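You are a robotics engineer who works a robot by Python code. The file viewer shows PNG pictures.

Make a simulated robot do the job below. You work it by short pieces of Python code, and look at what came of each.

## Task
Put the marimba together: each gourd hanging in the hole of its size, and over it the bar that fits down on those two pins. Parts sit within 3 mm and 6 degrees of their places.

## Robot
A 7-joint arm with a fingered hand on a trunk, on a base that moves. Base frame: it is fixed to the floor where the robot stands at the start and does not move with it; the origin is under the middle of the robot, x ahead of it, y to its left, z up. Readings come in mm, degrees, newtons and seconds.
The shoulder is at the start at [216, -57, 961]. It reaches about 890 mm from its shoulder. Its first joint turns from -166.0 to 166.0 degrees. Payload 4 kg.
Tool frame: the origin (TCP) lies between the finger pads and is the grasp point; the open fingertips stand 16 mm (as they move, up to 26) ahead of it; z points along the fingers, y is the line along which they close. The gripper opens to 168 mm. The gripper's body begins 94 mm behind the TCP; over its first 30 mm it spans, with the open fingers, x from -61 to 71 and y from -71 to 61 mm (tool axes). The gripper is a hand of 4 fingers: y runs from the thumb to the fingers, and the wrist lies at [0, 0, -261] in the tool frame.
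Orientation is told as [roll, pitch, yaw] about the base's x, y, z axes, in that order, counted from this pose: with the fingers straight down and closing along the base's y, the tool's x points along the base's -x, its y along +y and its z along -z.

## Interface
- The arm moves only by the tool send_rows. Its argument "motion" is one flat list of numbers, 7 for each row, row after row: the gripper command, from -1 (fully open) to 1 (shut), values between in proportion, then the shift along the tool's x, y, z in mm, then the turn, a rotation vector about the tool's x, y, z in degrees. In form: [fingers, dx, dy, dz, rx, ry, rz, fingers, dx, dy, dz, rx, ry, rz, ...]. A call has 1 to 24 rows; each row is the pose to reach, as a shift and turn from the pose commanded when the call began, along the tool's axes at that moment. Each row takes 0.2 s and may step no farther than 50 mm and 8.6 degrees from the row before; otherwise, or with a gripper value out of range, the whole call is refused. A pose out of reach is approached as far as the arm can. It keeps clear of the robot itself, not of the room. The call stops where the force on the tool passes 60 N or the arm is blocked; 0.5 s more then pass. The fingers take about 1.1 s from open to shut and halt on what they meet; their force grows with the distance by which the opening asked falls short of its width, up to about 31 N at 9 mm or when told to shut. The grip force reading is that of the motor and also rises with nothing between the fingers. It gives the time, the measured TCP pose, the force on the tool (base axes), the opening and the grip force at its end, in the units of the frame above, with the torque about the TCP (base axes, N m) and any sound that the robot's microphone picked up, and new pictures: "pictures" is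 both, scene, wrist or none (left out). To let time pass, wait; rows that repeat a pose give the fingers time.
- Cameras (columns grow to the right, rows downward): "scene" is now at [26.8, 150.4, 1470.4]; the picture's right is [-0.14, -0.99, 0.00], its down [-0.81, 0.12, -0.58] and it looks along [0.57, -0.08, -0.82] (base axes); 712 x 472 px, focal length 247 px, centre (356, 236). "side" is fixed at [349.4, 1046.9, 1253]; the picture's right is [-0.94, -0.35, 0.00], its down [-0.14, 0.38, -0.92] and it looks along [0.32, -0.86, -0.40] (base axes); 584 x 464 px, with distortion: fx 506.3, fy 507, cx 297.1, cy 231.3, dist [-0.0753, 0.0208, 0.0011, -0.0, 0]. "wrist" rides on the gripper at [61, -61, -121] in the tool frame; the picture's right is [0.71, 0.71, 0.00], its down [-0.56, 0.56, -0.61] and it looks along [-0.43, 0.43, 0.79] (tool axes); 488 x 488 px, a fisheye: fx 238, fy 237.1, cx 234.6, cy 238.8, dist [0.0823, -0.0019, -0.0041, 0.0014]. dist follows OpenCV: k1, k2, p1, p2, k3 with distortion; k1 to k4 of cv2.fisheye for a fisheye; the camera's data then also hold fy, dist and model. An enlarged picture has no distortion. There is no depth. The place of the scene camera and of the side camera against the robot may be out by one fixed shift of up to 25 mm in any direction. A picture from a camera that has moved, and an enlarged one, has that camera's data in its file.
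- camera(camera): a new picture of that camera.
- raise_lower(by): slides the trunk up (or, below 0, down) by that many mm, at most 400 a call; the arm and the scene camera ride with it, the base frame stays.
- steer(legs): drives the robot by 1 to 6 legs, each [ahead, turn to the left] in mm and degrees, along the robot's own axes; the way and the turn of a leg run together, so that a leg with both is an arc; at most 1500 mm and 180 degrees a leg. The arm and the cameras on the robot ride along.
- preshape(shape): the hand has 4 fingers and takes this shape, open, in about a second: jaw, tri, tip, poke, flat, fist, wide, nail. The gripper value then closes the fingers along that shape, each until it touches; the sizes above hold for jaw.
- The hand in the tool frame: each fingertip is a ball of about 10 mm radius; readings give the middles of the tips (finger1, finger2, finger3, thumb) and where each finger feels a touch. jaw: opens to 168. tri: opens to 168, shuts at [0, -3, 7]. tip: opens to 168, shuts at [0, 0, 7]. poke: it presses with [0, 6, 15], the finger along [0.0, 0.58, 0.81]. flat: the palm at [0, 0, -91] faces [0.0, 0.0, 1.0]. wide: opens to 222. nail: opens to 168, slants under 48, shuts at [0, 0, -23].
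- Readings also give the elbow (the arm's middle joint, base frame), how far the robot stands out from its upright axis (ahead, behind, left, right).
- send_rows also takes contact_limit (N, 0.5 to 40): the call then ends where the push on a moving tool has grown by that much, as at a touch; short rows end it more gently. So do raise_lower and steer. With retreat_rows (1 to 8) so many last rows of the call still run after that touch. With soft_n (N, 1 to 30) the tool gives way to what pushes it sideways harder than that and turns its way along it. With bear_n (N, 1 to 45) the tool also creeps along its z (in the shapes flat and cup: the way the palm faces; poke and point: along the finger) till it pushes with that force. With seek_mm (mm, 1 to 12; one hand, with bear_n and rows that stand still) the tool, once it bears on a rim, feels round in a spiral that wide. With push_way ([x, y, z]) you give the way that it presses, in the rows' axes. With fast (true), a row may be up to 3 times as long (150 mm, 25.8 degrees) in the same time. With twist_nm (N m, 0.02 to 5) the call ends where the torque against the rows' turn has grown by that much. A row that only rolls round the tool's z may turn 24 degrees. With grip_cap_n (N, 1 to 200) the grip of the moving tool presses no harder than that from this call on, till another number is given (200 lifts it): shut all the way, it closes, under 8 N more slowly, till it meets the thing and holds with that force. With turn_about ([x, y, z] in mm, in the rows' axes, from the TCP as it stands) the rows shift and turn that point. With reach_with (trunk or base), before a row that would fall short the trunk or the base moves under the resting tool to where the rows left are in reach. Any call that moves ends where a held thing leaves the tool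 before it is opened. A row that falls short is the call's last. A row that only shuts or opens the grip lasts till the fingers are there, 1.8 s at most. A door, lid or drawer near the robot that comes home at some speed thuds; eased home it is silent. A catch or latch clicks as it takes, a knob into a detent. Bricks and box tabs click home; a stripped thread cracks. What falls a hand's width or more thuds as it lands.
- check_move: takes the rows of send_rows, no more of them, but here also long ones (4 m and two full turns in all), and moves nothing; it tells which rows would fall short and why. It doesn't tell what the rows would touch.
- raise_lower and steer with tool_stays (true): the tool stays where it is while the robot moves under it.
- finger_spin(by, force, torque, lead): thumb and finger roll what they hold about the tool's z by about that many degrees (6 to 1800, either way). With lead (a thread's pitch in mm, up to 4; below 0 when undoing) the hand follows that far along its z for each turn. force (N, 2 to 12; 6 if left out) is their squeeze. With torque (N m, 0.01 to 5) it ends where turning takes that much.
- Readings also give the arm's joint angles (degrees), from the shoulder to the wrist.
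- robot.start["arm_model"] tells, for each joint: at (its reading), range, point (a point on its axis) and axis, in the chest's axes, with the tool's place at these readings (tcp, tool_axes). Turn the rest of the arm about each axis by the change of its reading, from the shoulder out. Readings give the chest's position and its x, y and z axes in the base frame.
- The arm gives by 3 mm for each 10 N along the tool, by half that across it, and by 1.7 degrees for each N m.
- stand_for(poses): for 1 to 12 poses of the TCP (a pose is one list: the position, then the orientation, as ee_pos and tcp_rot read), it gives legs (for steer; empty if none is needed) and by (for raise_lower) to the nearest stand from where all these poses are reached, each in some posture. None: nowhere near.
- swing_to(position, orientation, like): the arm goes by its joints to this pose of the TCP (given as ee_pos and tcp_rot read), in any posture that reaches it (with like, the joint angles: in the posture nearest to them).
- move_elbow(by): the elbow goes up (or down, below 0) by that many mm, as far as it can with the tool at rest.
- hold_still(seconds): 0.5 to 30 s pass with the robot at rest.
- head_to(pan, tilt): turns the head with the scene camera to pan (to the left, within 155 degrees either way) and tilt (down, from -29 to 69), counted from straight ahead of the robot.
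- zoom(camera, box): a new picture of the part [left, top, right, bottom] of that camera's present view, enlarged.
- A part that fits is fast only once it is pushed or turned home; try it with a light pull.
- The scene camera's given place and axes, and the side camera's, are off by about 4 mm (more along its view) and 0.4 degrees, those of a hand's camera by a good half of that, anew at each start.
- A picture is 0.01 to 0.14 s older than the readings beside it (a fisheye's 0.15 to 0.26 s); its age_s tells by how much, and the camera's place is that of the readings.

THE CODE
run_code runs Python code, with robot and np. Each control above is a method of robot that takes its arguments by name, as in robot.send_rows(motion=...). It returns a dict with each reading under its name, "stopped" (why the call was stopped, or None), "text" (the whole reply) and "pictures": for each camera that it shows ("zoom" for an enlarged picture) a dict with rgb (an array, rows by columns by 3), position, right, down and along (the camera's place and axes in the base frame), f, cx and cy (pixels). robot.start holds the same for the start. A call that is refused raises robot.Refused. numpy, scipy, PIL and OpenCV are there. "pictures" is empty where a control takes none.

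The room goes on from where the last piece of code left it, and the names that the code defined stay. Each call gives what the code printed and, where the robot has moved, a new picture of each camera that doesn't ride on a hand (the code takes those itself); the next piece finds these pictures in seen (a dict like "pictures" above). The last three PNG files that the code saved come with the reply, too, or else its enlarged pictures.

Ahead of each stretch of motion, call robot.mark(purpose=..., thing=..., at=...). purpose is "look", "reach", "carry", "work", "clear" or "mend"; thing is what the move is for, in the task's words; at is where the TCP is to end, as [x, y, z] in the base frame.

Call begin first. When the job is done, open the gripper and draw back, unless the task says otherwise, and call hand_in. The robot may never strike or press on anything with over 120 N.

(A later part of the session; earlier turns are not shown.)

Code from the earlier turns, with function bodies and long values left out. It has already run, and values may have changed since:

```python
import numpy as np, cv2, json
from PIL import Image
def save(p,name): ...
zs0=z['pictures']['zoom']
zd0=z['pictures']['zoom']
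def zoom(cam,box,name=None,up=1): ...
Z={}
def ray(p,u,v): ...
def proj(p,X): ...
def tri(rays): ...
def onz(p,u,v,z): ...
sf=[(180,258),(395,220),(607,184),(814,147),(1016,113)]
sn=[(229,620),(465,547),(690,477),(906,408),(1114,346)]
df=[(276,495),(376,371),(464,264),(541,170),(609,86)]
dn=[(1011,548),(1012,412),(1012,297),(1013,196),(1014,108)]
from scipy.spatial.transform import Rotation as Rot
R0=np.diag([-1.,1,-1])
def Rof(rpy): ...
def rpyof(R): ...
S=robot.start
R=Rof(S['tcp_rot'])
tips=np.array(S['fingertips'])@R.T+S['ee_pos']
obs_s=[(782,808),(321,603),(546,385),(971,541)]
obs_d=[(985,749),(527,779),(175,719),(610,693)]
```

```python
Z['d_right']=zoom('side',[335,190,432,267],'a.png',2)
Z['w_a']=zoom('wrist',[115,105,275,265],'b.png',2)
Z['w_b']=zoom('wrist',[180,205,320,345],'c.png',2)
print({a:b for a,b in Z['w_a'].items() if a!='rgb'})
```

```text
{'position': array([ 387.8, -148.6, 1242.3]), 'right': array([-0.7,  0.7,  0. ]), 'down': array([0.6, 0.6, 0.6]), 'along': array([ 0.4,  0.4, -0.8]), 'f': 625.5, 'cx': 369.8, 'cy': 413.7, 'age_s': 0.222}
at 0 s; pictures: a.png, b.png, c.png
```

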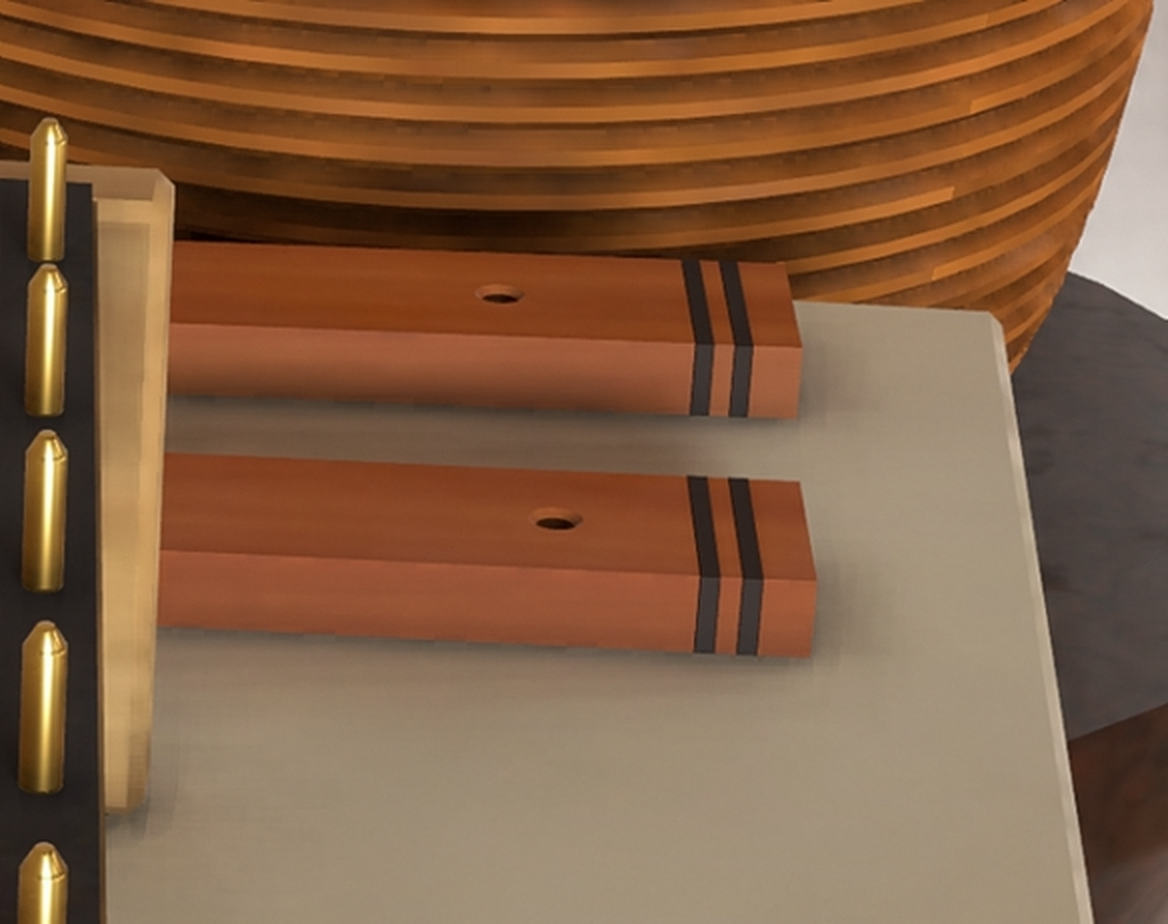

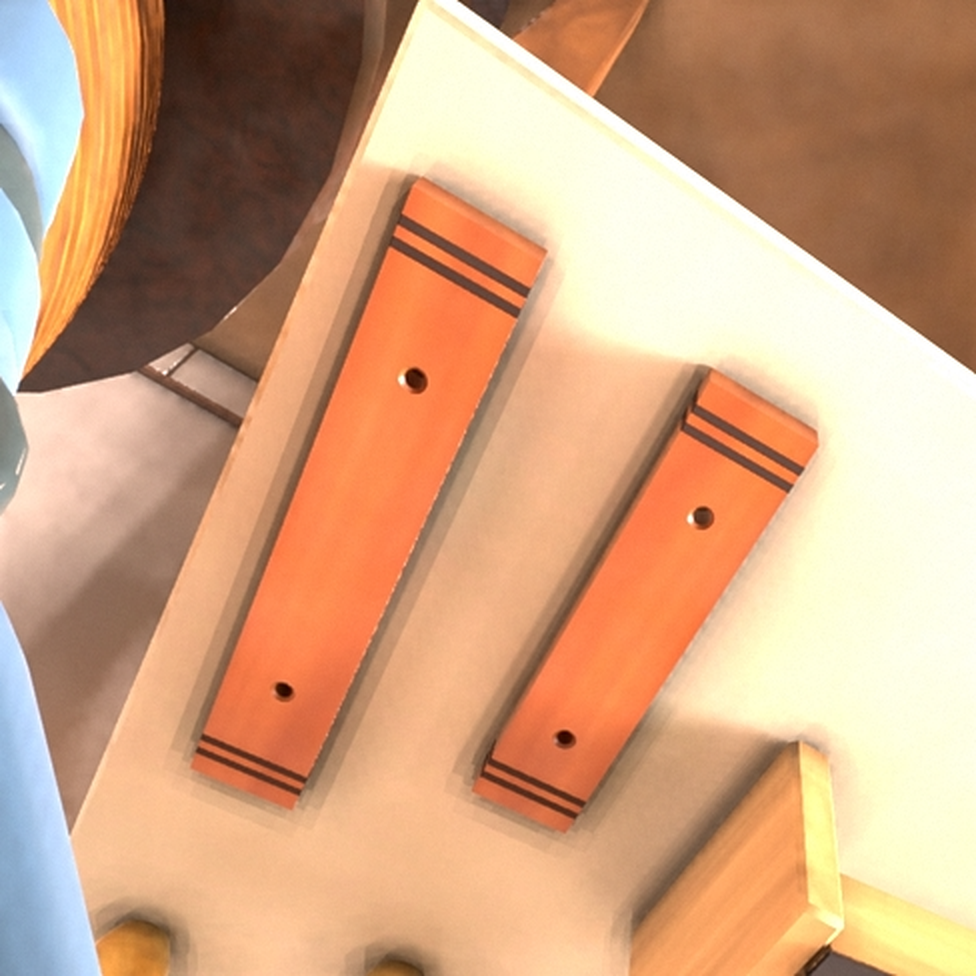

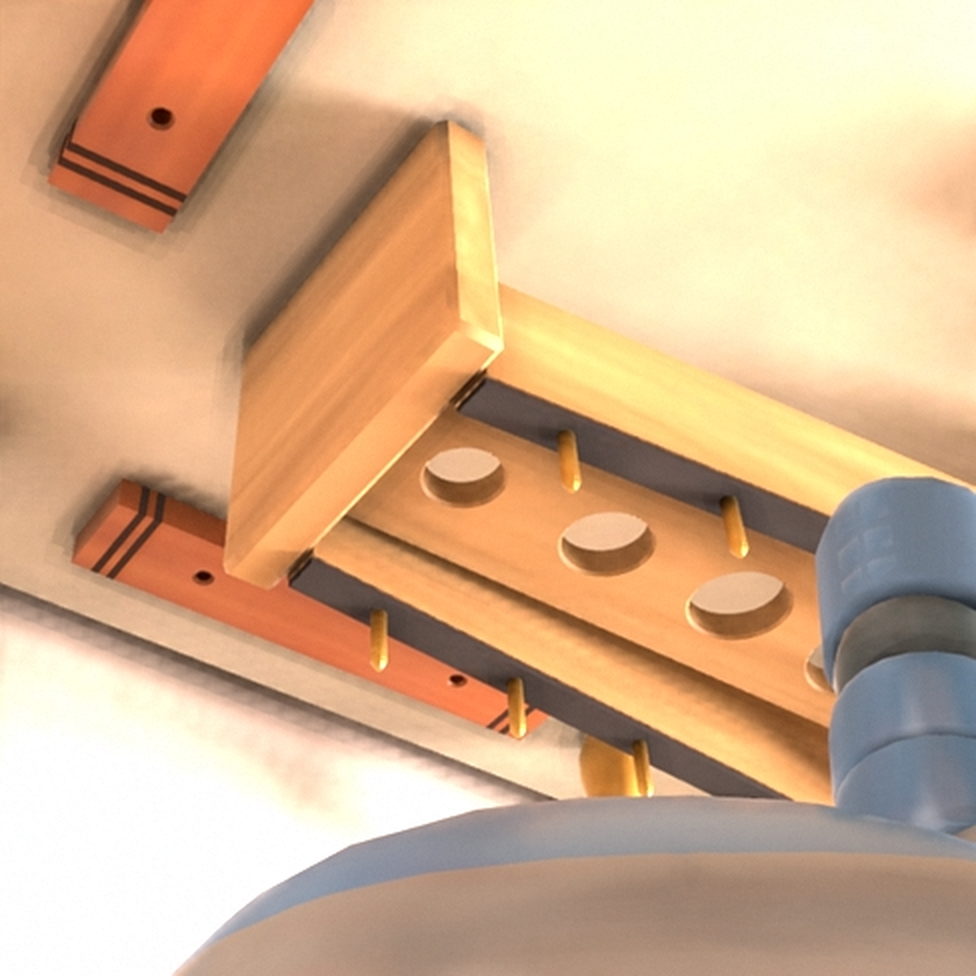

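```python
from scipy.optimize import least_squares
OBS=[]  # (pic, camkind, name, u, v, sigma_px)
def add(key,name,u,v,s=0.7,up=2):
    kind={'s':'scene','d':'side','w':'wrist'}[key[0]]
    OBS.append((key,kind,name,(u+.5)/up-.5,(v+.5)/up-.5,s))
for i in range(5):
    add('s_frame',f'pf{i+1}',*sf[i],1); add('d_frame',f'pf{i+1}',*df[i],1); add('s_frame',f'pn{i+1}',*sn[i],1); add('d_frame',f'pn{i+1}',*dn[i],1)
for i,(a,b) in enumerate(zip([(257,537),(471,485),(678,433),(880,383),(1075,334)],[(641,722),(689,585),(734,462),(772,354),(808,259)])):
    add('s_frame',f'h{i+1}',*a,1.2); add('d_frame',f'h{i+1}',*b,1.2 if i else 3)
for n,uv in dict(pn5=(572,490),pn4=(740,556),pf5=(379,669),pf4=(518,737),h5=(462,477),h4=(606,543),h3=(739,605),Cr=(204,577),Cl=(457,680),Cfr=(72,560),Df=(161,118)).items(): add('w_b',n,*uv,1.2)
for n,uv in dict(Dn=(701,517),Df=(565,739),En=(413,380),Ef=(283,691),Dfl=(567,833),Dfr=(473,792),Efl=(294,810),Efr=(191,769)).items(): add('w_a',n,*uv)
for n,uv in dict(Dn=(699,749),Df=(582,555),En=(928,658),Ef=(765,432),G2=(435,161),G3=(634,69),Dfl=(496,498),Dfr=(589,473),Efl=(667,365),Efr=(752,342),Dnl=(698,849),Dnl0=(697,872),Enl=(951,773),Enl0=(949,796),Dnr=(799,815),Enr=(1046,738)).items(): add('s_right',n,*uv)
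for n,uv in dict(Dn=(556,519),En=(499,294),Dnl=(817,580),Dnl0=(812,657),Enl=(802,348),Enl0=(798,418),Dnr=(801,482),Enr=(786,263)).items(): add('d_right',n,*uv)
for n,uv in dict(Af=(381,415),An=(406,698),Afl=(304,333),Afr=(444,301),Anl=(338,845),Anl0=(361,874),G4=(673,163)).items(): add('s_far',n,*uv)
for n,uv in dict(Af=(311,616),An=(868,671),Afl=(52,659),Afr=(146,536),Anl=(1076,765),Anl0=(1074,822),G4=(414,123),Cl=(620,137)).items(): add('d_left',n,*uv)
for n,uv in dict(Bl=(719,641),Br=(1149,499),Bfl=(535,622),Bfr=(1288,376),Bnl=(553,779),Bnl0=(579,806),G1=(225,236),G5=(249,645)).items(): add('s_left',n,*uv)
for n,uv in dict(Bl=(826,461),Br=(788,163),Bfr=(679,59),Bfl=(719,599),Bnl=(967,618),Bnl0=(961,681),G1=(320,301),G5=(858,535)).items(): add('d_near',n,*uv)
for n,uv in dict(Cr=(562,527),Cl=(415,743),Cfr=(543,453),G2=(717,165),G3=(686,73),G4=(203,729)).items(): add('d_far',n,*uv)
add('s_frame','Cr',973,155); add('s_frame','Cfr',1093,87)
FIX={}
for i in range(4):
    FIX[f'tip{i}']=(tips[i],1.5); add('s_hand',f'tip{i}',*obs_s[i],3); add('d_hand',f'tip{i}',*obs_d[i],3)
def corr(p,kind,c):
    # c: dict kind->6 vec (shift, rotvec deg), in camera axes; c['sh'] common shift in base axes
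    q=dict(p); A=np.stack([p['right'],p['down'],p['along']],1); v=c[kind]
    A2=A@Rot.from_rotvec(np.radians(v[3:6])).as_matrix()
    q['position']=np.array(p['position'])+A@v[:3]+(c['sh'] if kind!='wrist' else 0)
    q['right'],q['down'],q['along']=A2.T
    return q
def bundle():
    names=sorted({o[2] for o in OBS}); 
    c0={'sh':np.zeros(3),'scene':np.zeros(6),'side':np.zeros(6),'wrist':np.zeros(6)}
    P0=[tri([ray(Z[o[0]],o[3],o[4]) for o in OBS if o[2]==n])[0] if sum(o[2]==n for o in OBS)>1 else FIX[n][0] for n in names]
    def unpack(x): return {'sh':x[:3],'scene':x[3:9],'side':x[9:15],'wrist':x[15:21]},dict(zip(names,x[21:].reshape(-1,3)))
    def res(x):
        c,P=unpack(x); r=[c['sh']/15]
        for k,s in(('scene',1),('side',1),('wrist',.55)): r+= [c[k][:3]/(np.array([2.5,2.5,4])*s),c[k][3:]/(.3*s)]
        cams={}
        for o in OBS:
            if o[0] not in cams: cams[o[0]]=corr(Z[o[0]],o[1],c)
            r.append((proj(cams[o[0]],P[o[2]])[0]-o[3:5])/o[5])
        for n,(X,s) in FIX.items(): r.append((P[n]-X)/s)
        for grp,s in (([n for n in names if n[:2] in('pf','pn') and len(n)==3],.3),([n for n in names if n[0]=='h' and len(n)==2],.4),([n for n in names if n[0] in 'ABCDE' and n[-1]!='0'],.3),([n for n in names if n[0] in 'ABCDE' and n[-1]=='0'],.4)):
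            z=np.array([P[n][2] for n in grp]); r.append((z-z.mean())/s)
        return np.concatenate(r)
    s=least_squares(res,np.concatenate([np.zeros(21),np.ravel(P0)]),loss='soft_l1',f_scale=2)
    c,P=unpack(s.x)
    print('rms',np.sqrt(np.mean(s.fun**2)))
    for o in OBS:
        e=proj(corr(Z[o[0]],o[1],c),P[o[2]])[0]-o[3:5]
        if np.linalg.norm(e)/o[5]>2.5: print('res',o[0],o[2],e)
    return c,P
C,P=bundle()
for k in C: print(k,np.round(C[k],2).tolist())
for n in P: print(n,P[n])
d=lambda a,b: round(float(np.linalg.norm(P[a]-P[b])),1)
print([d(f'pf{i}',f'pn{i}') for i in range(1,6)])
print('A',d('Af','An'),'B',d('Bl','Br'),'C',d('Cl','Cr'),'D',d('Df','Dn'),'E',d('Ef','En'))
```

```text
rms 0.4289740678395871
sh [3.99, 15.65, -4.43]
scene [-0.7, -2.95, -0.06, 0.04, 0.22, -0.06]
side [2.05, 1.88, -0.01, 0.22, -0.02, 0.09]
wrist [-0.24, 0.83, 5.07, -0.18, -0.19, 0.0]
Af [773.2 565.9 774.8]
Afl [819.4 599.7 774.7]
Afr [829.6 553.3 774.5]
An [642.5 538.1 774.8]
Anl [585.8 550.3 774.7]
Anl0 [586.5 550.3 758.5]
Bfl [420.9 498.3 774.4]
Bfr [467.4 304.4 774.5]
Bl [407.9 449.7 775. ]
Bnl [374.7 487.1 774.7]
Bnl0 [374.2 486.8 758.7]
Br [434.1 341.1 774.6]
Cfr [888.3 149.7 774.6]
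Cl [824.  342.4 774.7]
Cr [853.5 200.4 774.7]
Df [668.2  19.7 774.6]
Dfl [709.1  54.4 774.7]
Dfr [720.3   7.9 774.7]
Dn [549.2 -10.1 774.5]
Dnl [496.9   1.5 774.7]
Dnl0 [496.6   0.7 758.3]
Dnr [508.  -44.3 774.7]
Ef [735.6 -83.1 774.6]
Efl [788.5 -44.5 774.7]
Efr [800.5 -90.6 774.7]
En [ 585.3 -122.5  774.6]
Enl [ 520.1 -114.1  774.7]
Enl0 [ 519.9 -116.2  758.3]
Enr [ 531.8 -160.4  774.9]
G1 [491.2 548.  861.2]
G2 [861.4  61.9 853.9]
G3 [930.6 -50.3 846.8]
G4 [815.4 450.3 837.3]
G5 [393.  538.2 829.2]
h1 [608.7 426.5 858.1]
h2 [622.  362.3 857.9]
h3 [635.1 297.7 858. ]
h4 [648.5 232.7 858. ]
h5 [661.6 167.8 858.1]
pf1 [685.  441.4 906.2]
pf2 [692.8 376.2 906.3]
pf3 [700.5 310.5 906.2]
pf4 [708.4 244.8 906.3]
pf5 [716.  179.  906.3]
pn1 [532.7 410.7 906.2]
pn2 [551.1 347.  906.3]
pn3 [569.6 283.8 906.2]
pn4 [588.2 220.4 906.3]
pn5 [606.4 156.8 906.2]
tip0 [ 355.5  -88.7 1117.7]
tip1 [ 449.4    6.1 1117.7]
tip2 [ 543.2  -88.5 1116.7]
tip3 [ 448.9 -182.2 1117.8]
[155.4, 144.6, 133.5, 122.7, 111.9]
A 133.6 B 111.7 C 145.1 D 122.7 E 155.3
at 0 s; pictures: none, as the robot has not moved
```

```python
def cp(key): return corr(Z[key],{'s':'scene','d':'side','w':'wrist'}[key[0]],C)
def Z2(key,u,v,z,up=2): return onz(cp(key),(u+.5)/up-.5,(v+.5)/up-.5,z)
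def T2(*a,up=2):
    return tri([ray(cp(k),(u+.5)/up-.5,(v+.5)/up-.5) for k,u,v in a])
def wid(key,u1,u2,v,X):
    p=cp(key); o,d1=ray(p,u1/2,v/2); o,d2=ray(p,u2/2,v/2)
    n1=np.cross(d1,[0,0,1]); n2=np.cross(d2,[0,0,1]); n1/=np.linalg.norm(n1); n2/=np.linalg.norm(n2)
    return round(abs((X-o)@n1-(X-o)@n2),1)
print('collar',wid('d_near',167,473,301,P['G1']),wid('d_far',646,789,165,P['G2']),wid('d_far',628,745,73,P['G3']),wid('d_far',121,287,729,P['G4']),wid('d_near',755,960,535,P['G5']))
print('belly',wid('d_near',182,435,610,P['G1']),wid('d_far',666,783,340,P['G2']),wid('s_right',592,663,175,P['G3']),wid('d_left',372,500,310,P['G4']),wid('d_near',753,912,755,P['G5']))
print('holes',[wid('d_frame',a,b,v,P[f'h{i+1}']) for i,(a,b,v) in enumerate([(520,761,722),(589,789,585),(652,816,462),(705,840,354),(755,861,259)])])
print('pin dia',wid('d_frame',995,1026,600,P['pn1']))
print('pin base',T2(('s_frame',254,674),('d_frame',1008,652)),T2(('s_frame',201,311),('d_frame',279,597)))
print('rail corners',T2(('s_frame',127,693),('d_frame',964,738)),T2(('s_frame',136,738),('d_frame',1049,741)),T2(('s_frame',87,317),('d_frame',183,676)),T2(('s_frame',94,352),('d_frame',262,680)))
print('rail corners r',T2(('s_frame',1216,348),('d_frame',985,145)),T2(('s_frame',1120,138),('d_frame',621,125)),T2(('s_frame',1134,170),('d_frame',669,127)))
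print('end wall',T2(('s_frame',126,786),('d_frame',1106,773)),T2(('s_frame',78,306),('d_frame',121,695)))
print('collar h', Z2('d_near',320,393,P['G1'][2]), [proj(cp('d_near'),P['G1']+[-4,28,-h])[0]*2 for h in (0,12,14,16)])
Z['s_floor']=zoom('scene',[180,220,540,460],'a.png',2)
Z['d_rob']=zoom('side',[330,0,584,464],'b.png',2)
Z['s_all']=zoom('scene',[0,80,420,360],'c.png',2)
```

```text
collar 55.4 50.5 45.5 40.2 35.2
belly 47.8 42.2 38.1 32.8 28.2
holes [np.float64(51.4), np.float64(45.9), np.float64(40.3), np.float64(35.4), np.float64(29.5)]
pin dia 6.4
pin base (array([532.3, 411.8, 882.7]), [0.2303478544479022, 0.23034785444787093]) (array([685.1, 443. , 883. ]), [0.3450959604382275, 0.3450959604383512])
rail corners (array([531. , 447.3, 881.7]), [0.41731250328782715, 0.41731250328784664]) (array([514.6, 442.8, 881.7]), [0.13806787714122382, 0.1380678771408422]) (array([688.8, 479.2, 881.7]), [0.3532449787007025, 0.3532449787006326]) (array([672.7, 475. , 881.6]), [0.2228970480882729, 0.22289704808820718])
rail corners r (array([624.1, 124.4, 882. ]), [0.2079133260993378, 0.20791332609932672]) (array([726.7, 145.4, 882.3]), [0.5522874784933829, 0.5522874784935033]) (array([712.6, 142.1, 881.5]), [0.48313611238375903, 0.48313611238369886])
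end wall (array([501.6, 445.3, 877.9]), [0.46892939502772923, 0.4689293950276753]) (array([699.8, 485.1, 877.6]), [0.2494409590988436, 0.2494409590986371])
collar h [483.5 573.7 861.2] [array([295.8, 395.5]), array([293.9, 451.2]), array([293.6, 460.4]), array([293.3, 469.5])]
at 0 s; pictures: a.png, b.png, c.png
```

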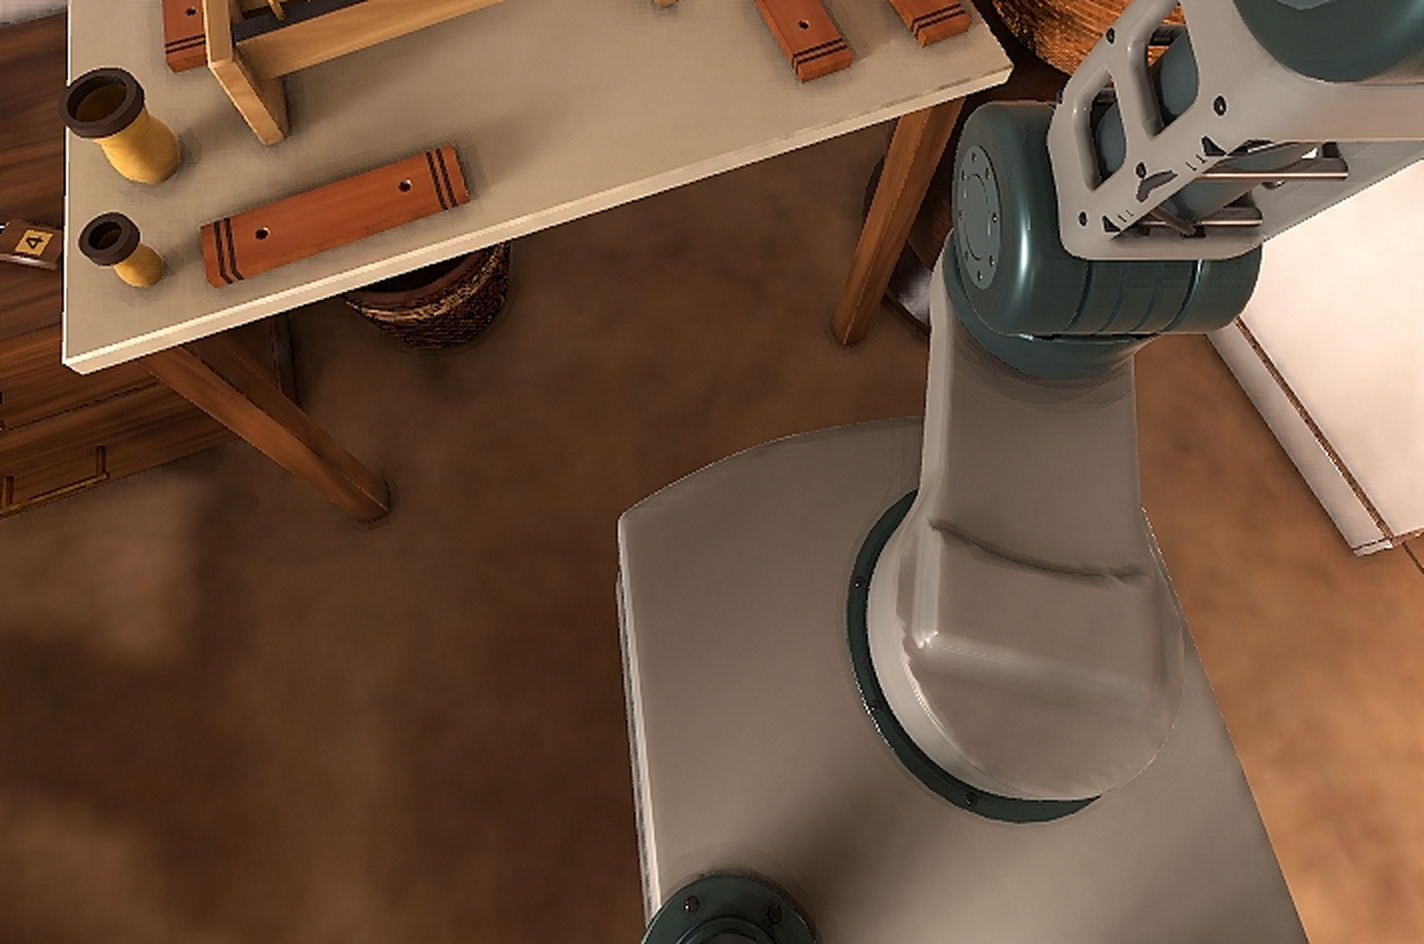

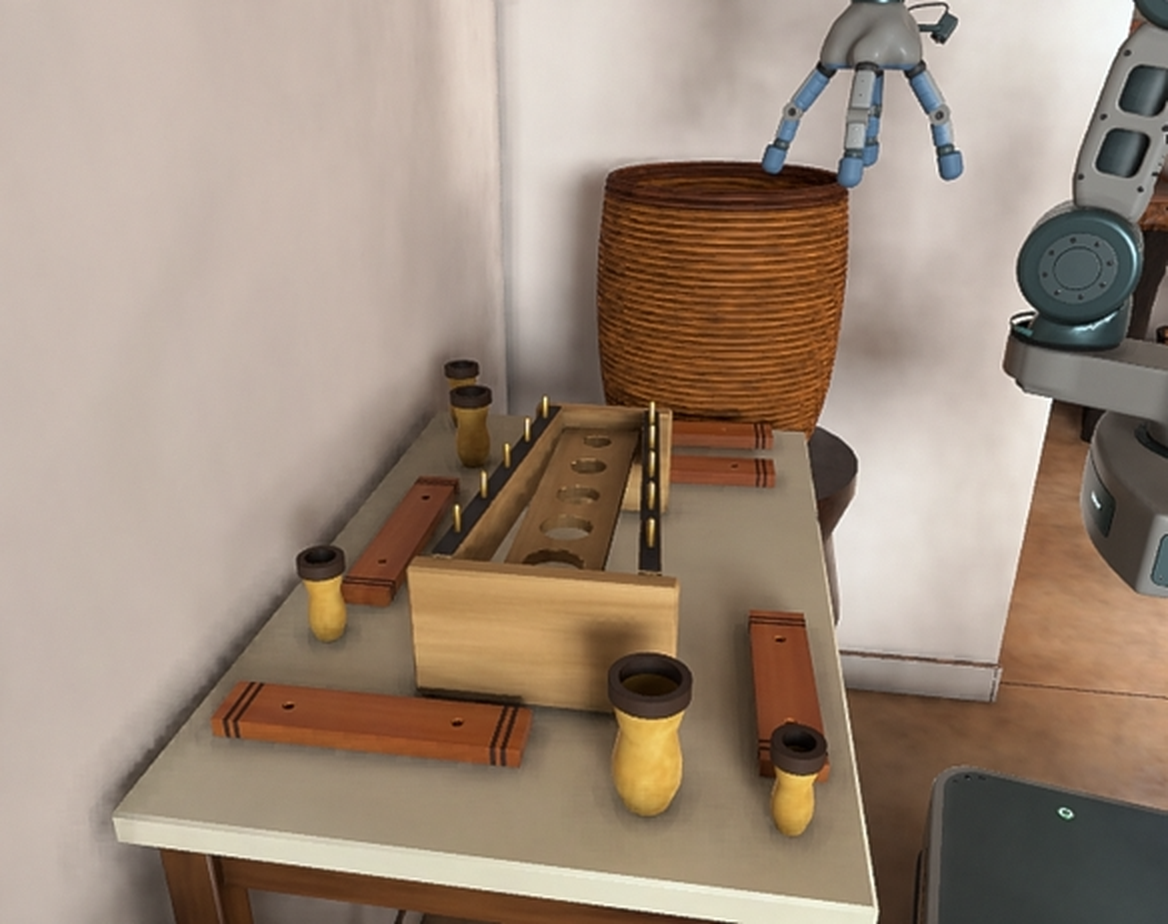

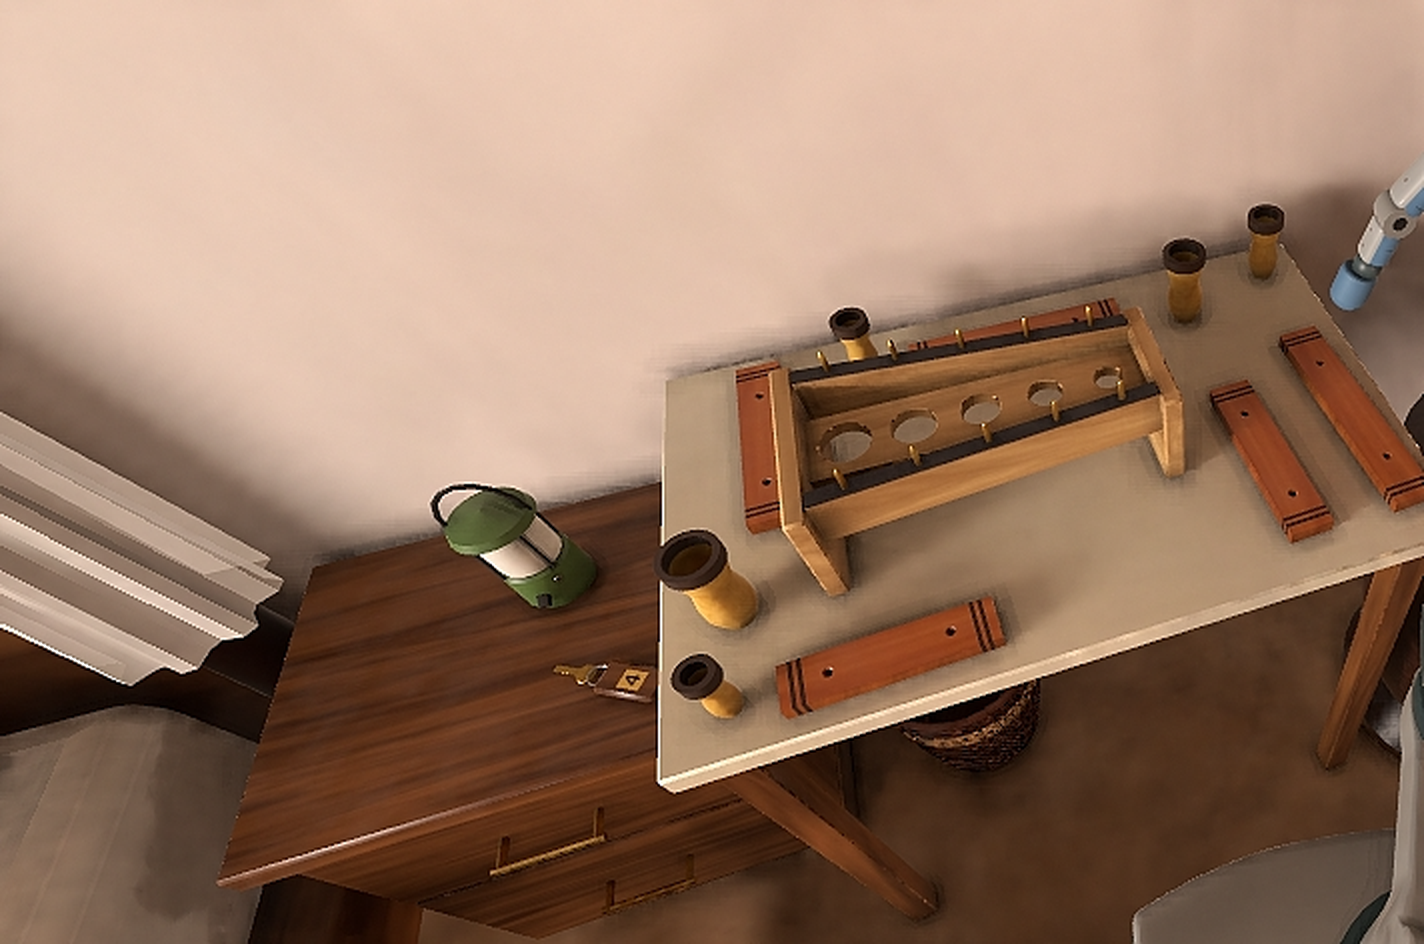

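```python
zt=758.5
TC=dict(fl=Z2('s_all',667,381,zt),nl=Z2('s_all',659,778,zt),fr=Z2('s_all',1282,243,zt),nr=Z2('s_floor',1013,64,zt))
for k in TC: print(k,TC[k])
ax=(P['pf1']+P['pn1']-P['pf5']-P['pn5']); ax/=np.linalg.norm(ax); print('frame yaw',np.degrees(np.arctan2(-ax[0],ax[1])))
e=TC['nl']-TC['nr']; ty=np.arctan2(-e[0],e[1]); print('table yaw',np.degrees(ty))
U=np.array([np.cos(ty),np.sin(ty),0]);V=np.array([-np.sin(ty),np.cos(ty),0])
uv=lambda X: np.array([X@U,X@V,X[2]])
for k in TC: print(k,uv(TC[k]))
print('legs',uv(Z2('s_floor',372,515,0)),uv(Z2('s_floor',848,342,0)),'pot',uv(Z2('s_floor',445,345,0)))
print('platform',T2(('s_floor',620,518),('d_rob',1140,548)), [Z2('s_floor',u,v,820) for u,v in [(620,518),(700,467),(800,432),(920,416)]])
print('wall foot right',uv(Z2('s_floor',1355,552,0)),uv(Z2('s_floor',1210,335,0)),uv(Z2('d_rob',993,700,0)),uv(Z2('d_rob',838,685,0)))
print('base corner',[Z2('d_rob',940,775,z) for z in (250,300,350)])
# wall corner ray vs the right wall
o,dd=ray(cp('d_rob'),503/2,300/2); vv=uv(Z2('d_rob',900,655,90))[1]
for vv in (vv,vv-20,vv+20):
    t=(vv-o@V)/(dd@V); print('corner',uv(o+t*dd))
print('basket',[uv(Z2('d_rob',725,207,z)) for z in (950,1000,1050)])
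for n in ['G1','G2','G3','G4','G5']: print(n,uv(P[n]))
```

```text
fl [832.4 688.3 758.5]
nl [335.8 589.3 758.5]
fr [990.9 -90.3 758.5]
nr [ 490.7 -190.3  758.5]
frame yaw 11.4689829517297
table yaw 11.235303345619728
fl [950.5 512.9 758.5]
nl [444.2 512.6 758.5]
fr [ 954.3 -281.7  758.5]
nr [ 444.2 -282.3  758.5]
legs [469.8 486.5   0. ] [ 472.3 -241.7    0. ] pot [674.8 344.2   0. ]
platform (array([153.5, 192.3, 840.4]), [1.003467097776474, 1.0034670977764382]) [array([156.4, 193.4, 820. ]), array([178.6, 140.4, 820. ]), array([190.5,  73.5, 820. ]), array([189.1,  -6. , 820. ])]
wall foot right [ -26.9 -773.3    0. ] [ 294.9 -775.7    0. ] [ -28.9 -783.     0. ] [ 280.6 -783.1    0. ]
base corner [array([ 245.8, -187.3,  250. ]), array([ 251. , -124.6,  300. ]), array([256.3, -61.9, 350. ])]
corner [ 976.3 -780.3  794.7]
corner [ 981.2 -800.3  789.6]
corner [ 971.5 -760.3  799.9]
basket [array([ 577.1, -953. ,  950. ]), array([ 572.8, -628.4, 1000. ]), array([ 568.5, -303.9, 1050. ])]
G1 [588.5 441.8 861.2]
G2 [ 857.  -107.1  853.9]
G3 [ 903.  -230.7  846.8]
G4 [887.5 282.8 837.3]
G5 [490.3 451.4 829.2]
at 0 s; pictures: none, as the robot has not moved
```

```python
from scipy.optimize import fsolve
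def drive(p,legs,n=10):
    x,y,h=p; out=[]
    for a,t in legs:
        for i in range(n):
            hm=np.radians(h+t/n/2); x+=a/n*np.cos(hm); y+=a/n*np.sin(hm); h+=t/n; out.append((x,y,h))
    return out
tgt=220*U+65*V; hd=np.degrees(ty)
p0=S['robot x, y, heading']
s=fsolve(lambda q: np.array(drive(p0,[(q[0],q[1]),(q[0],hd-q[1])])[-1][:2])-tgt[:2],[120,50]); print(tgt,s)
legs=[[float(s[0]),float(s[1])],[float(s[0]),float(hd-s[1])]]
for x,y,h in drive(p0,legs,4):
    Rz=Rot.from_euler('z',h,degrees=True).as_matrix()
    pts=[uv(Rz@np.array(q+[0.])+[x,y,0])[:2] for q in ([255,-267],[255,267],[-255,-267],[153,-192],[190,0],[450,-88])]
    print(np.round(pts).astype(int).tolist())
Z['s_leg']=zoom('scene',[370,225,470,320],'a.png',1.5)
print(robot.stand_for(poses=[[930.6,-50.3,848,0,0,-33.5],[755,562,777,0,0,-33],[815,450,839,0,0,-33.5],[421,395,777,0,0,58]])['text'])
print('basket',[ (uv(Z2('s_right',u,v,z))) for u,v,z in [(1063,470,700),(1063,470,750),(1100,240,850),(1195,0,1000)]])
```

```text
[203.1 106.6   0. ] [116.4  50.2]
[[293, -264], [281, 270], [-217, -276], [189, -191], [222, 2], [484, -80]]
[[372, -197], [244, 322], [-123, -319], [255, -149], [245, 47], [519, 24]]
[[435, -114], [197, 364], [-21, -341], [311, -93], [258, 96], [530, 133]]
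[[479, -20], [143, 395], [82, -341], [352, -26], [260, 147], [518, 242]]
[[490, -65], [229, 401], [45, -314], [364, -49], [302, 136], [572, 186]]
[[493, -111], [314, 392], [12, -282], [371, -75], [342, 119], [617, 123]]
[[488, -157], [397, 369], [-15, -244], [375, -101], [379, 95], [650, 52]]
[[475, -202], [475, 332], [-35, -202], [373, -127], [410, 65], [670, -23]]
legs: [[0.0, 14.0], [309.2, 0.0], [0.0, 1.0]]
by: 0.0
basket [array([ 695.3, -403.4,  700. ]), array([ 654.3, -366.9,  750. ]), array([ 701.6, -385.9,  850. ]), array([ 665.7, -365. , 1000. ])]
at 0 s; pictures: scene, side, a.png
```

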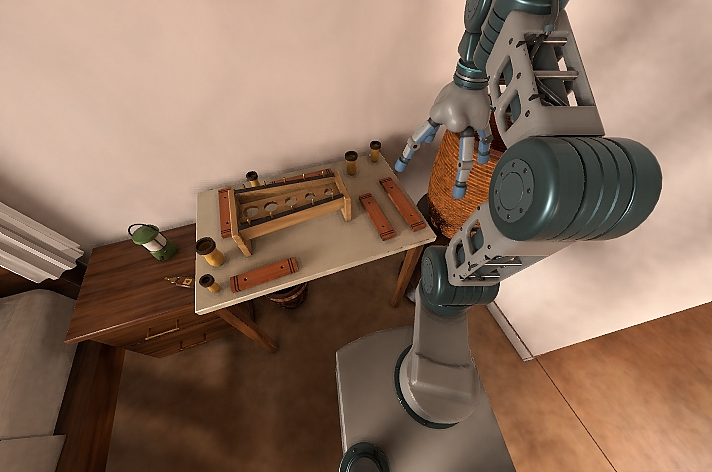

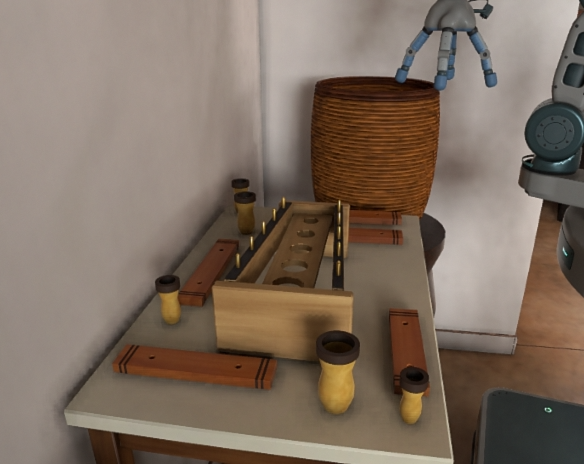

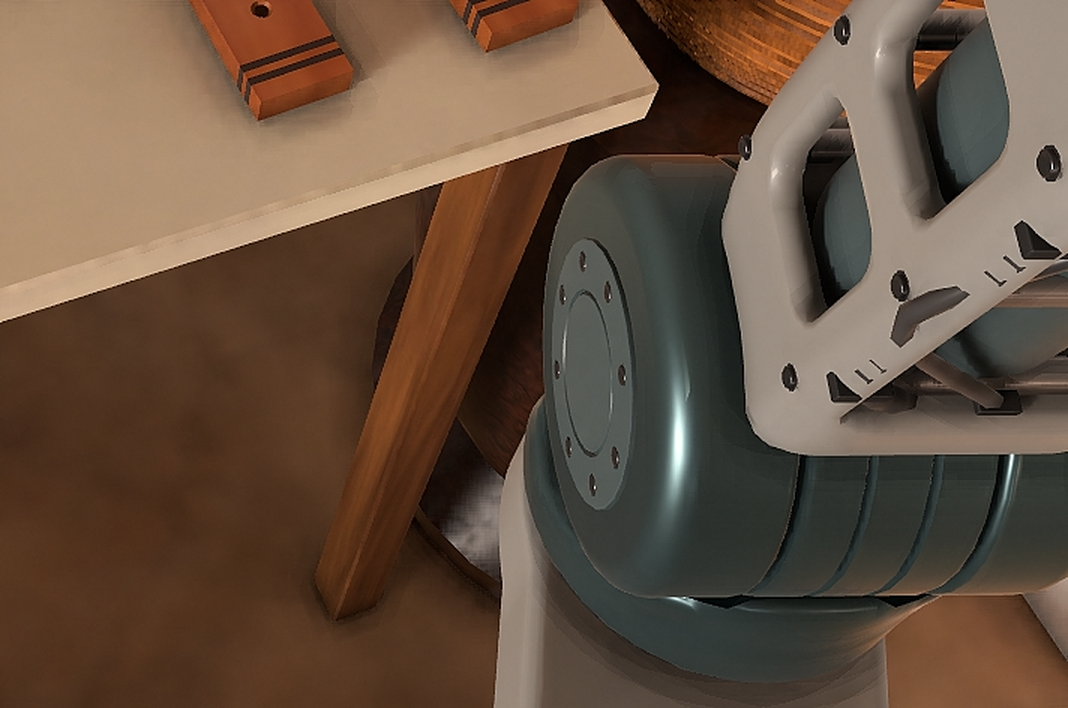

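```python
print([uv(Z2('s_leg',u,v,0,up=1.5)) for u,v in [(315,585),(335,620),(380,603)]])
robot.mark(purpose='reach',thing='second-largest gourd',at=[861,62,856])
r=robot.steer(legs=legs)
print(r['text'])
```

```text
[array([ 499.2, -228.1,    0. ]), array([ 467.1, -231.4,    0. ]), array([ 467.7, -271.9,    0. ])]
time_s: 4.5
ee_pos: [660.3, 93.0, 1123.3]
tcp_rot: [-0.1, 0.0, 9.7]
wrist_force: [0.8, 0.2, -0.2]
ft_torque: [-0.03, -0.01, -0.02]
width: 167.8
gripper_force: 0.0
shape: jaw
fingertips: [[92.7, 0.2, 7.2], [0.2, 93.9, 7.1], [-92.8, -0.3, 7.5], [0.1, -93.1, 7.1]]
joint angles: [20.1, -12.4, -16.9, 97.5, 0.0, 99.4, -97.7]
elbow: [384.8, 85.2, 1304.4]
trunk travel left (down, up): [-525.0, 65.0]
robot x, y, heading: [201.6, 108.9, 9.6]
stands out: [554.0, 255.0, 267.0, 267.0]
chest position: [203.5, 104.8, 1040.0]
chest axes: [[0.9857, 0.1688, 0.0001], [-0.1688, 0.9857, -0.0002], [-0.0001, 0.0002, 1.0]]
head pan, tilt: [-8.3, 54.6]
at 5 s; pictures: scene, side
```

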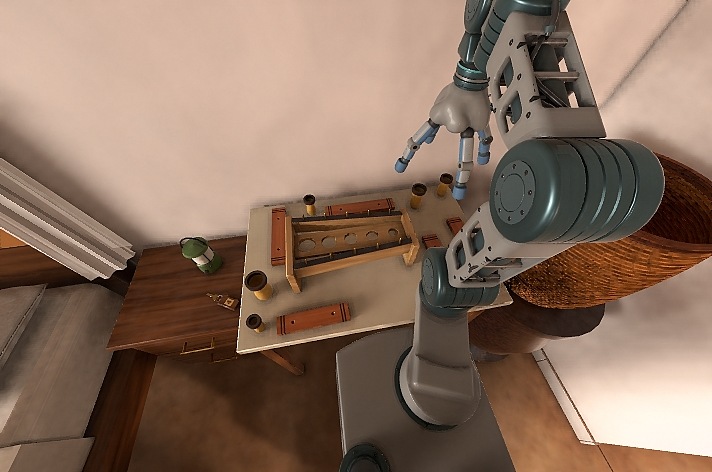

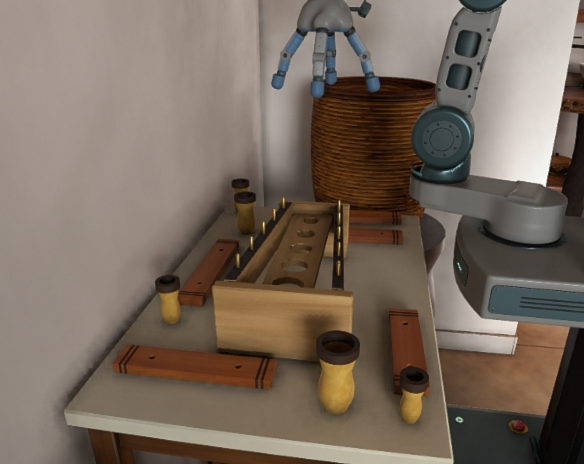

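```python
from PIL import ImageDraw
KIND={'s':'scene','d':'side','w':'wrist'}
def show(key,name,pts=None,up=2,lines=None,label=True):
    p=cp(key); im=Image.fromarray(Z[key]['rgb']); im=im.resize((int(im.width*up),int(im.height*up)),Image.LANCZOS); dr=ImageDraw.Draw(im)
    for n,X in (pts or {}).items():
        if (np.array(X)-p['position'])@p['along']<=0: continue
        u,v=(proj(p,X)[0]+.5)*up-.5
        dr.line([u-5,v,u+5,v],fill=(0,255,0)); dr.line([u,v-5,u,v+5],fill=(0,255,0))
        if label: dr.text((u+6,v+4),n,fill=(0,255,255))
    for L in (lines or []):
        q=(proj(p,L)+.5)*up-.5; dr.line([tuple(a) for a in q],fill=(0,255,0))
    im.save(name)
def full(cam):
    return robot.camera(camera=cam)['pictures'][cam]
def zoomat(cam,key,X,half,fullpic=None):
    f=fullpic or full(cam); q=proj(corr(f,cam,C),X); H,W=f['rgb'].shape[:2]
    lo=q.min(0)-half; hi=q.max(0)+half
    box=[max(0,lo[0]),max(0,lo[1]),min(W,hi[0]),min(H,hi[1])]
    Z[key]=zoom(cam,box); return Z[key]
zoomat('scene','s1_frame',np.array([P['pf1'],P['pn1'],P['pf5'],P['pn5']]),12); show('s1_frame','a.png',P)
Z['w1']=full('wrist'); show('w1','b.png',P,label=False)
zoomat('side','d1_hand',np.array([r['ee_pos']])+[0,0,30],60)
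R=Rof(r['tcp_rot']); tips1=np.array(r['fingertips'])@R.T+r['ee_pos']
show('d1_hand','c.png',{f't{i}':t for i,t in enumerate(tips1)})
```

```text
at 5 s; pictures: a.png, b.png, c.png
```

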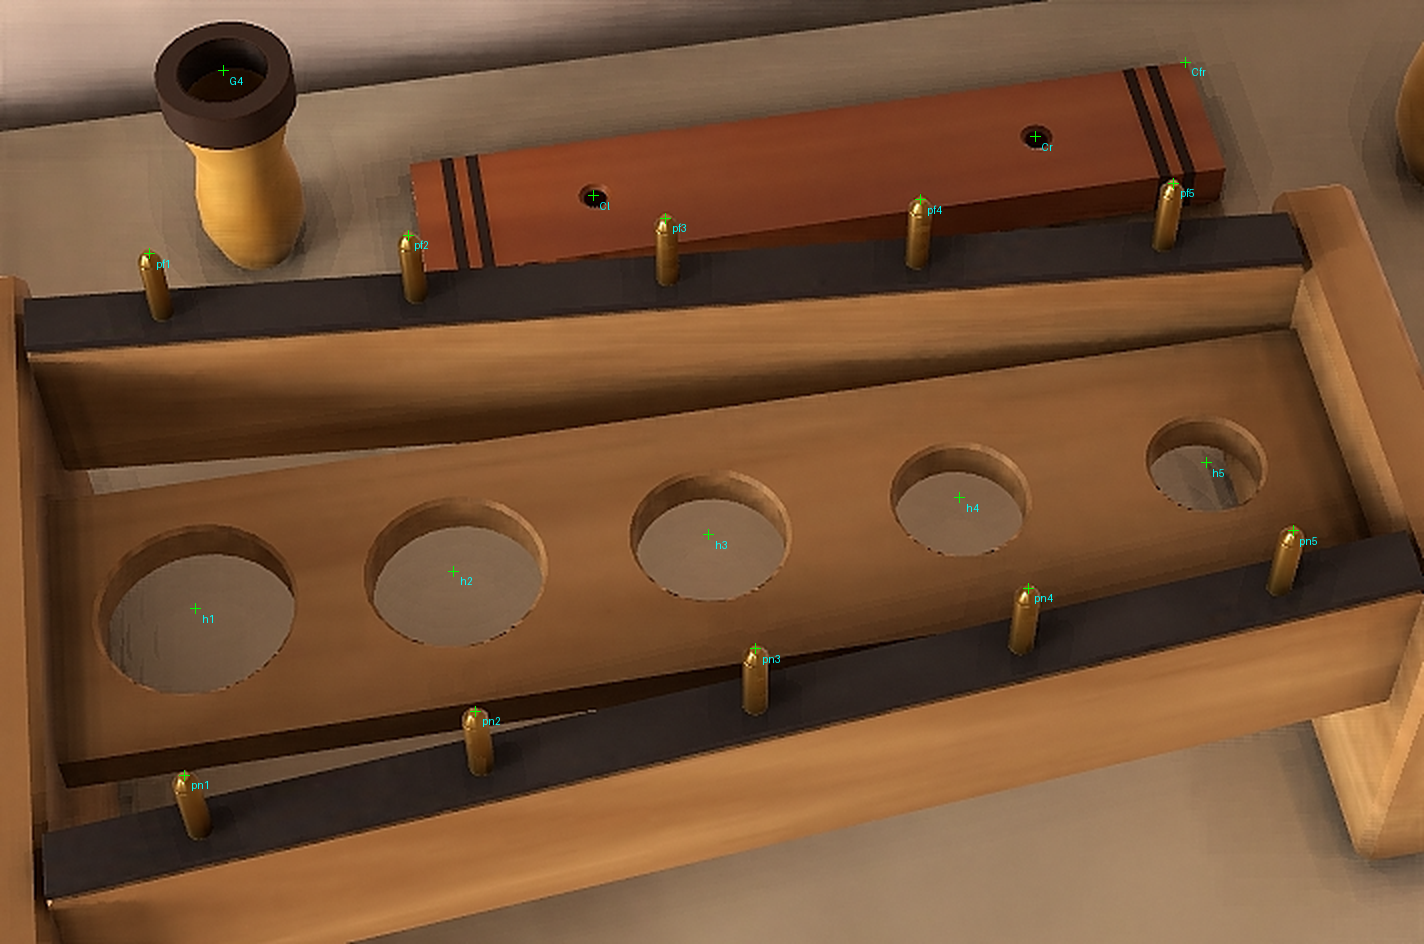

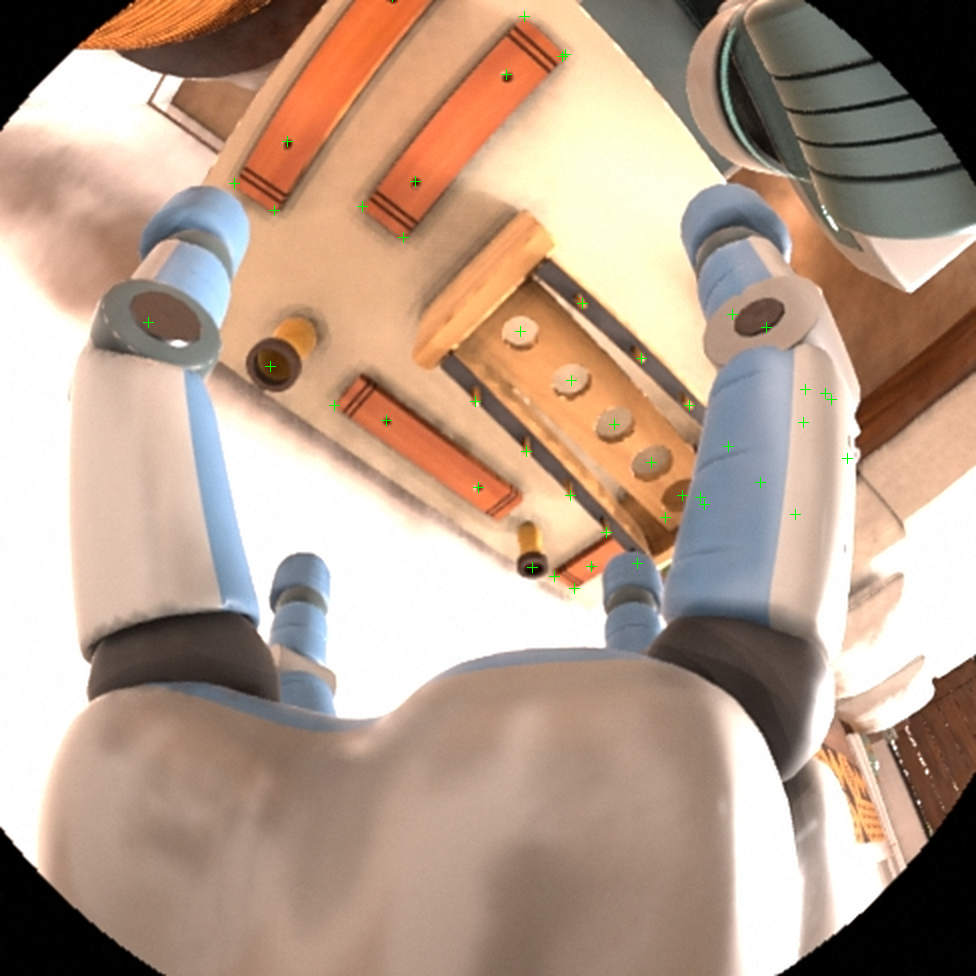

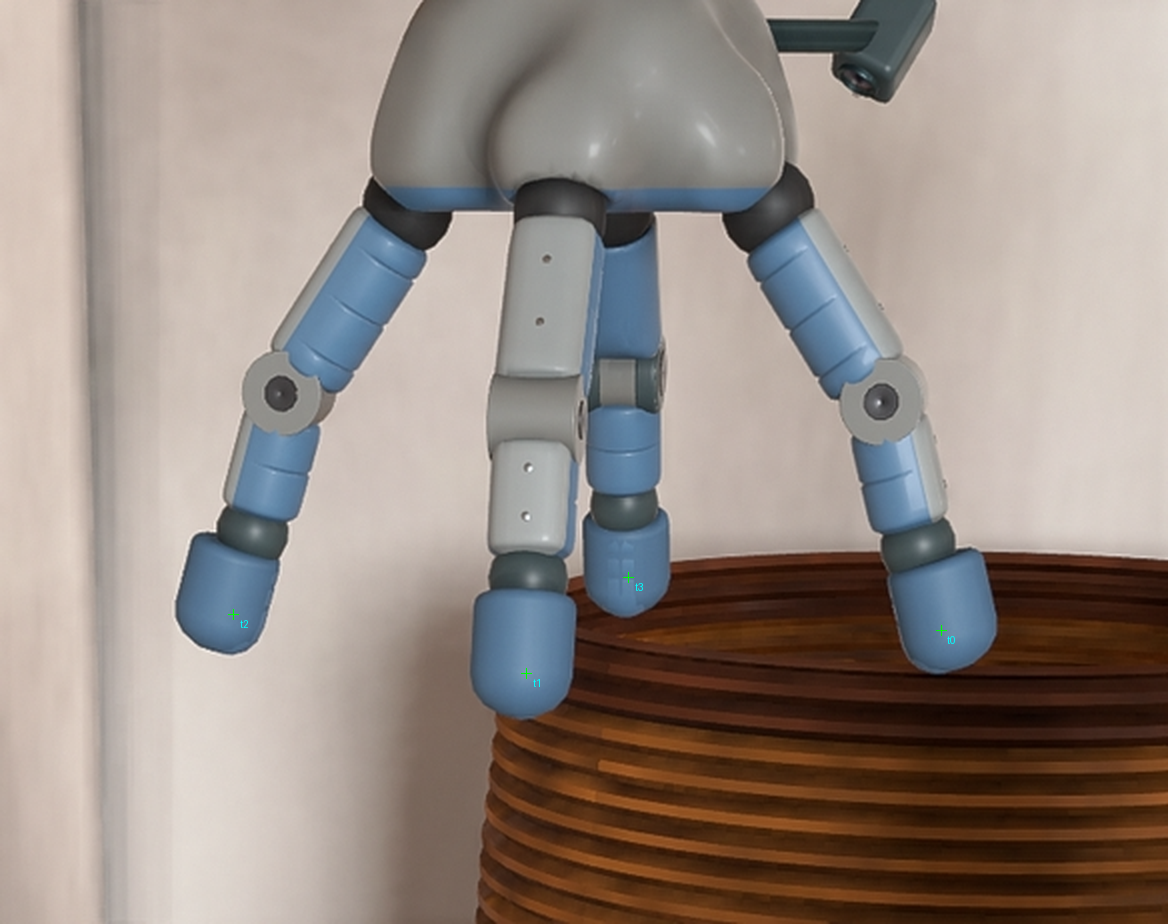

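```python
Z['w1_a']=zoom('wrist',[200,115,345,260]); show('w1_a','a.png',P)
Z['w1_b']=zoom('wrist',[65,20,215,205]); show('w1_b','b.png',P)
Z['s1_r']=zoom('scene',[385,160,495,235]); show('s1_r','c.png',P)
```

```text
at 5 s; pictures: a.png, b.png, c.png
```

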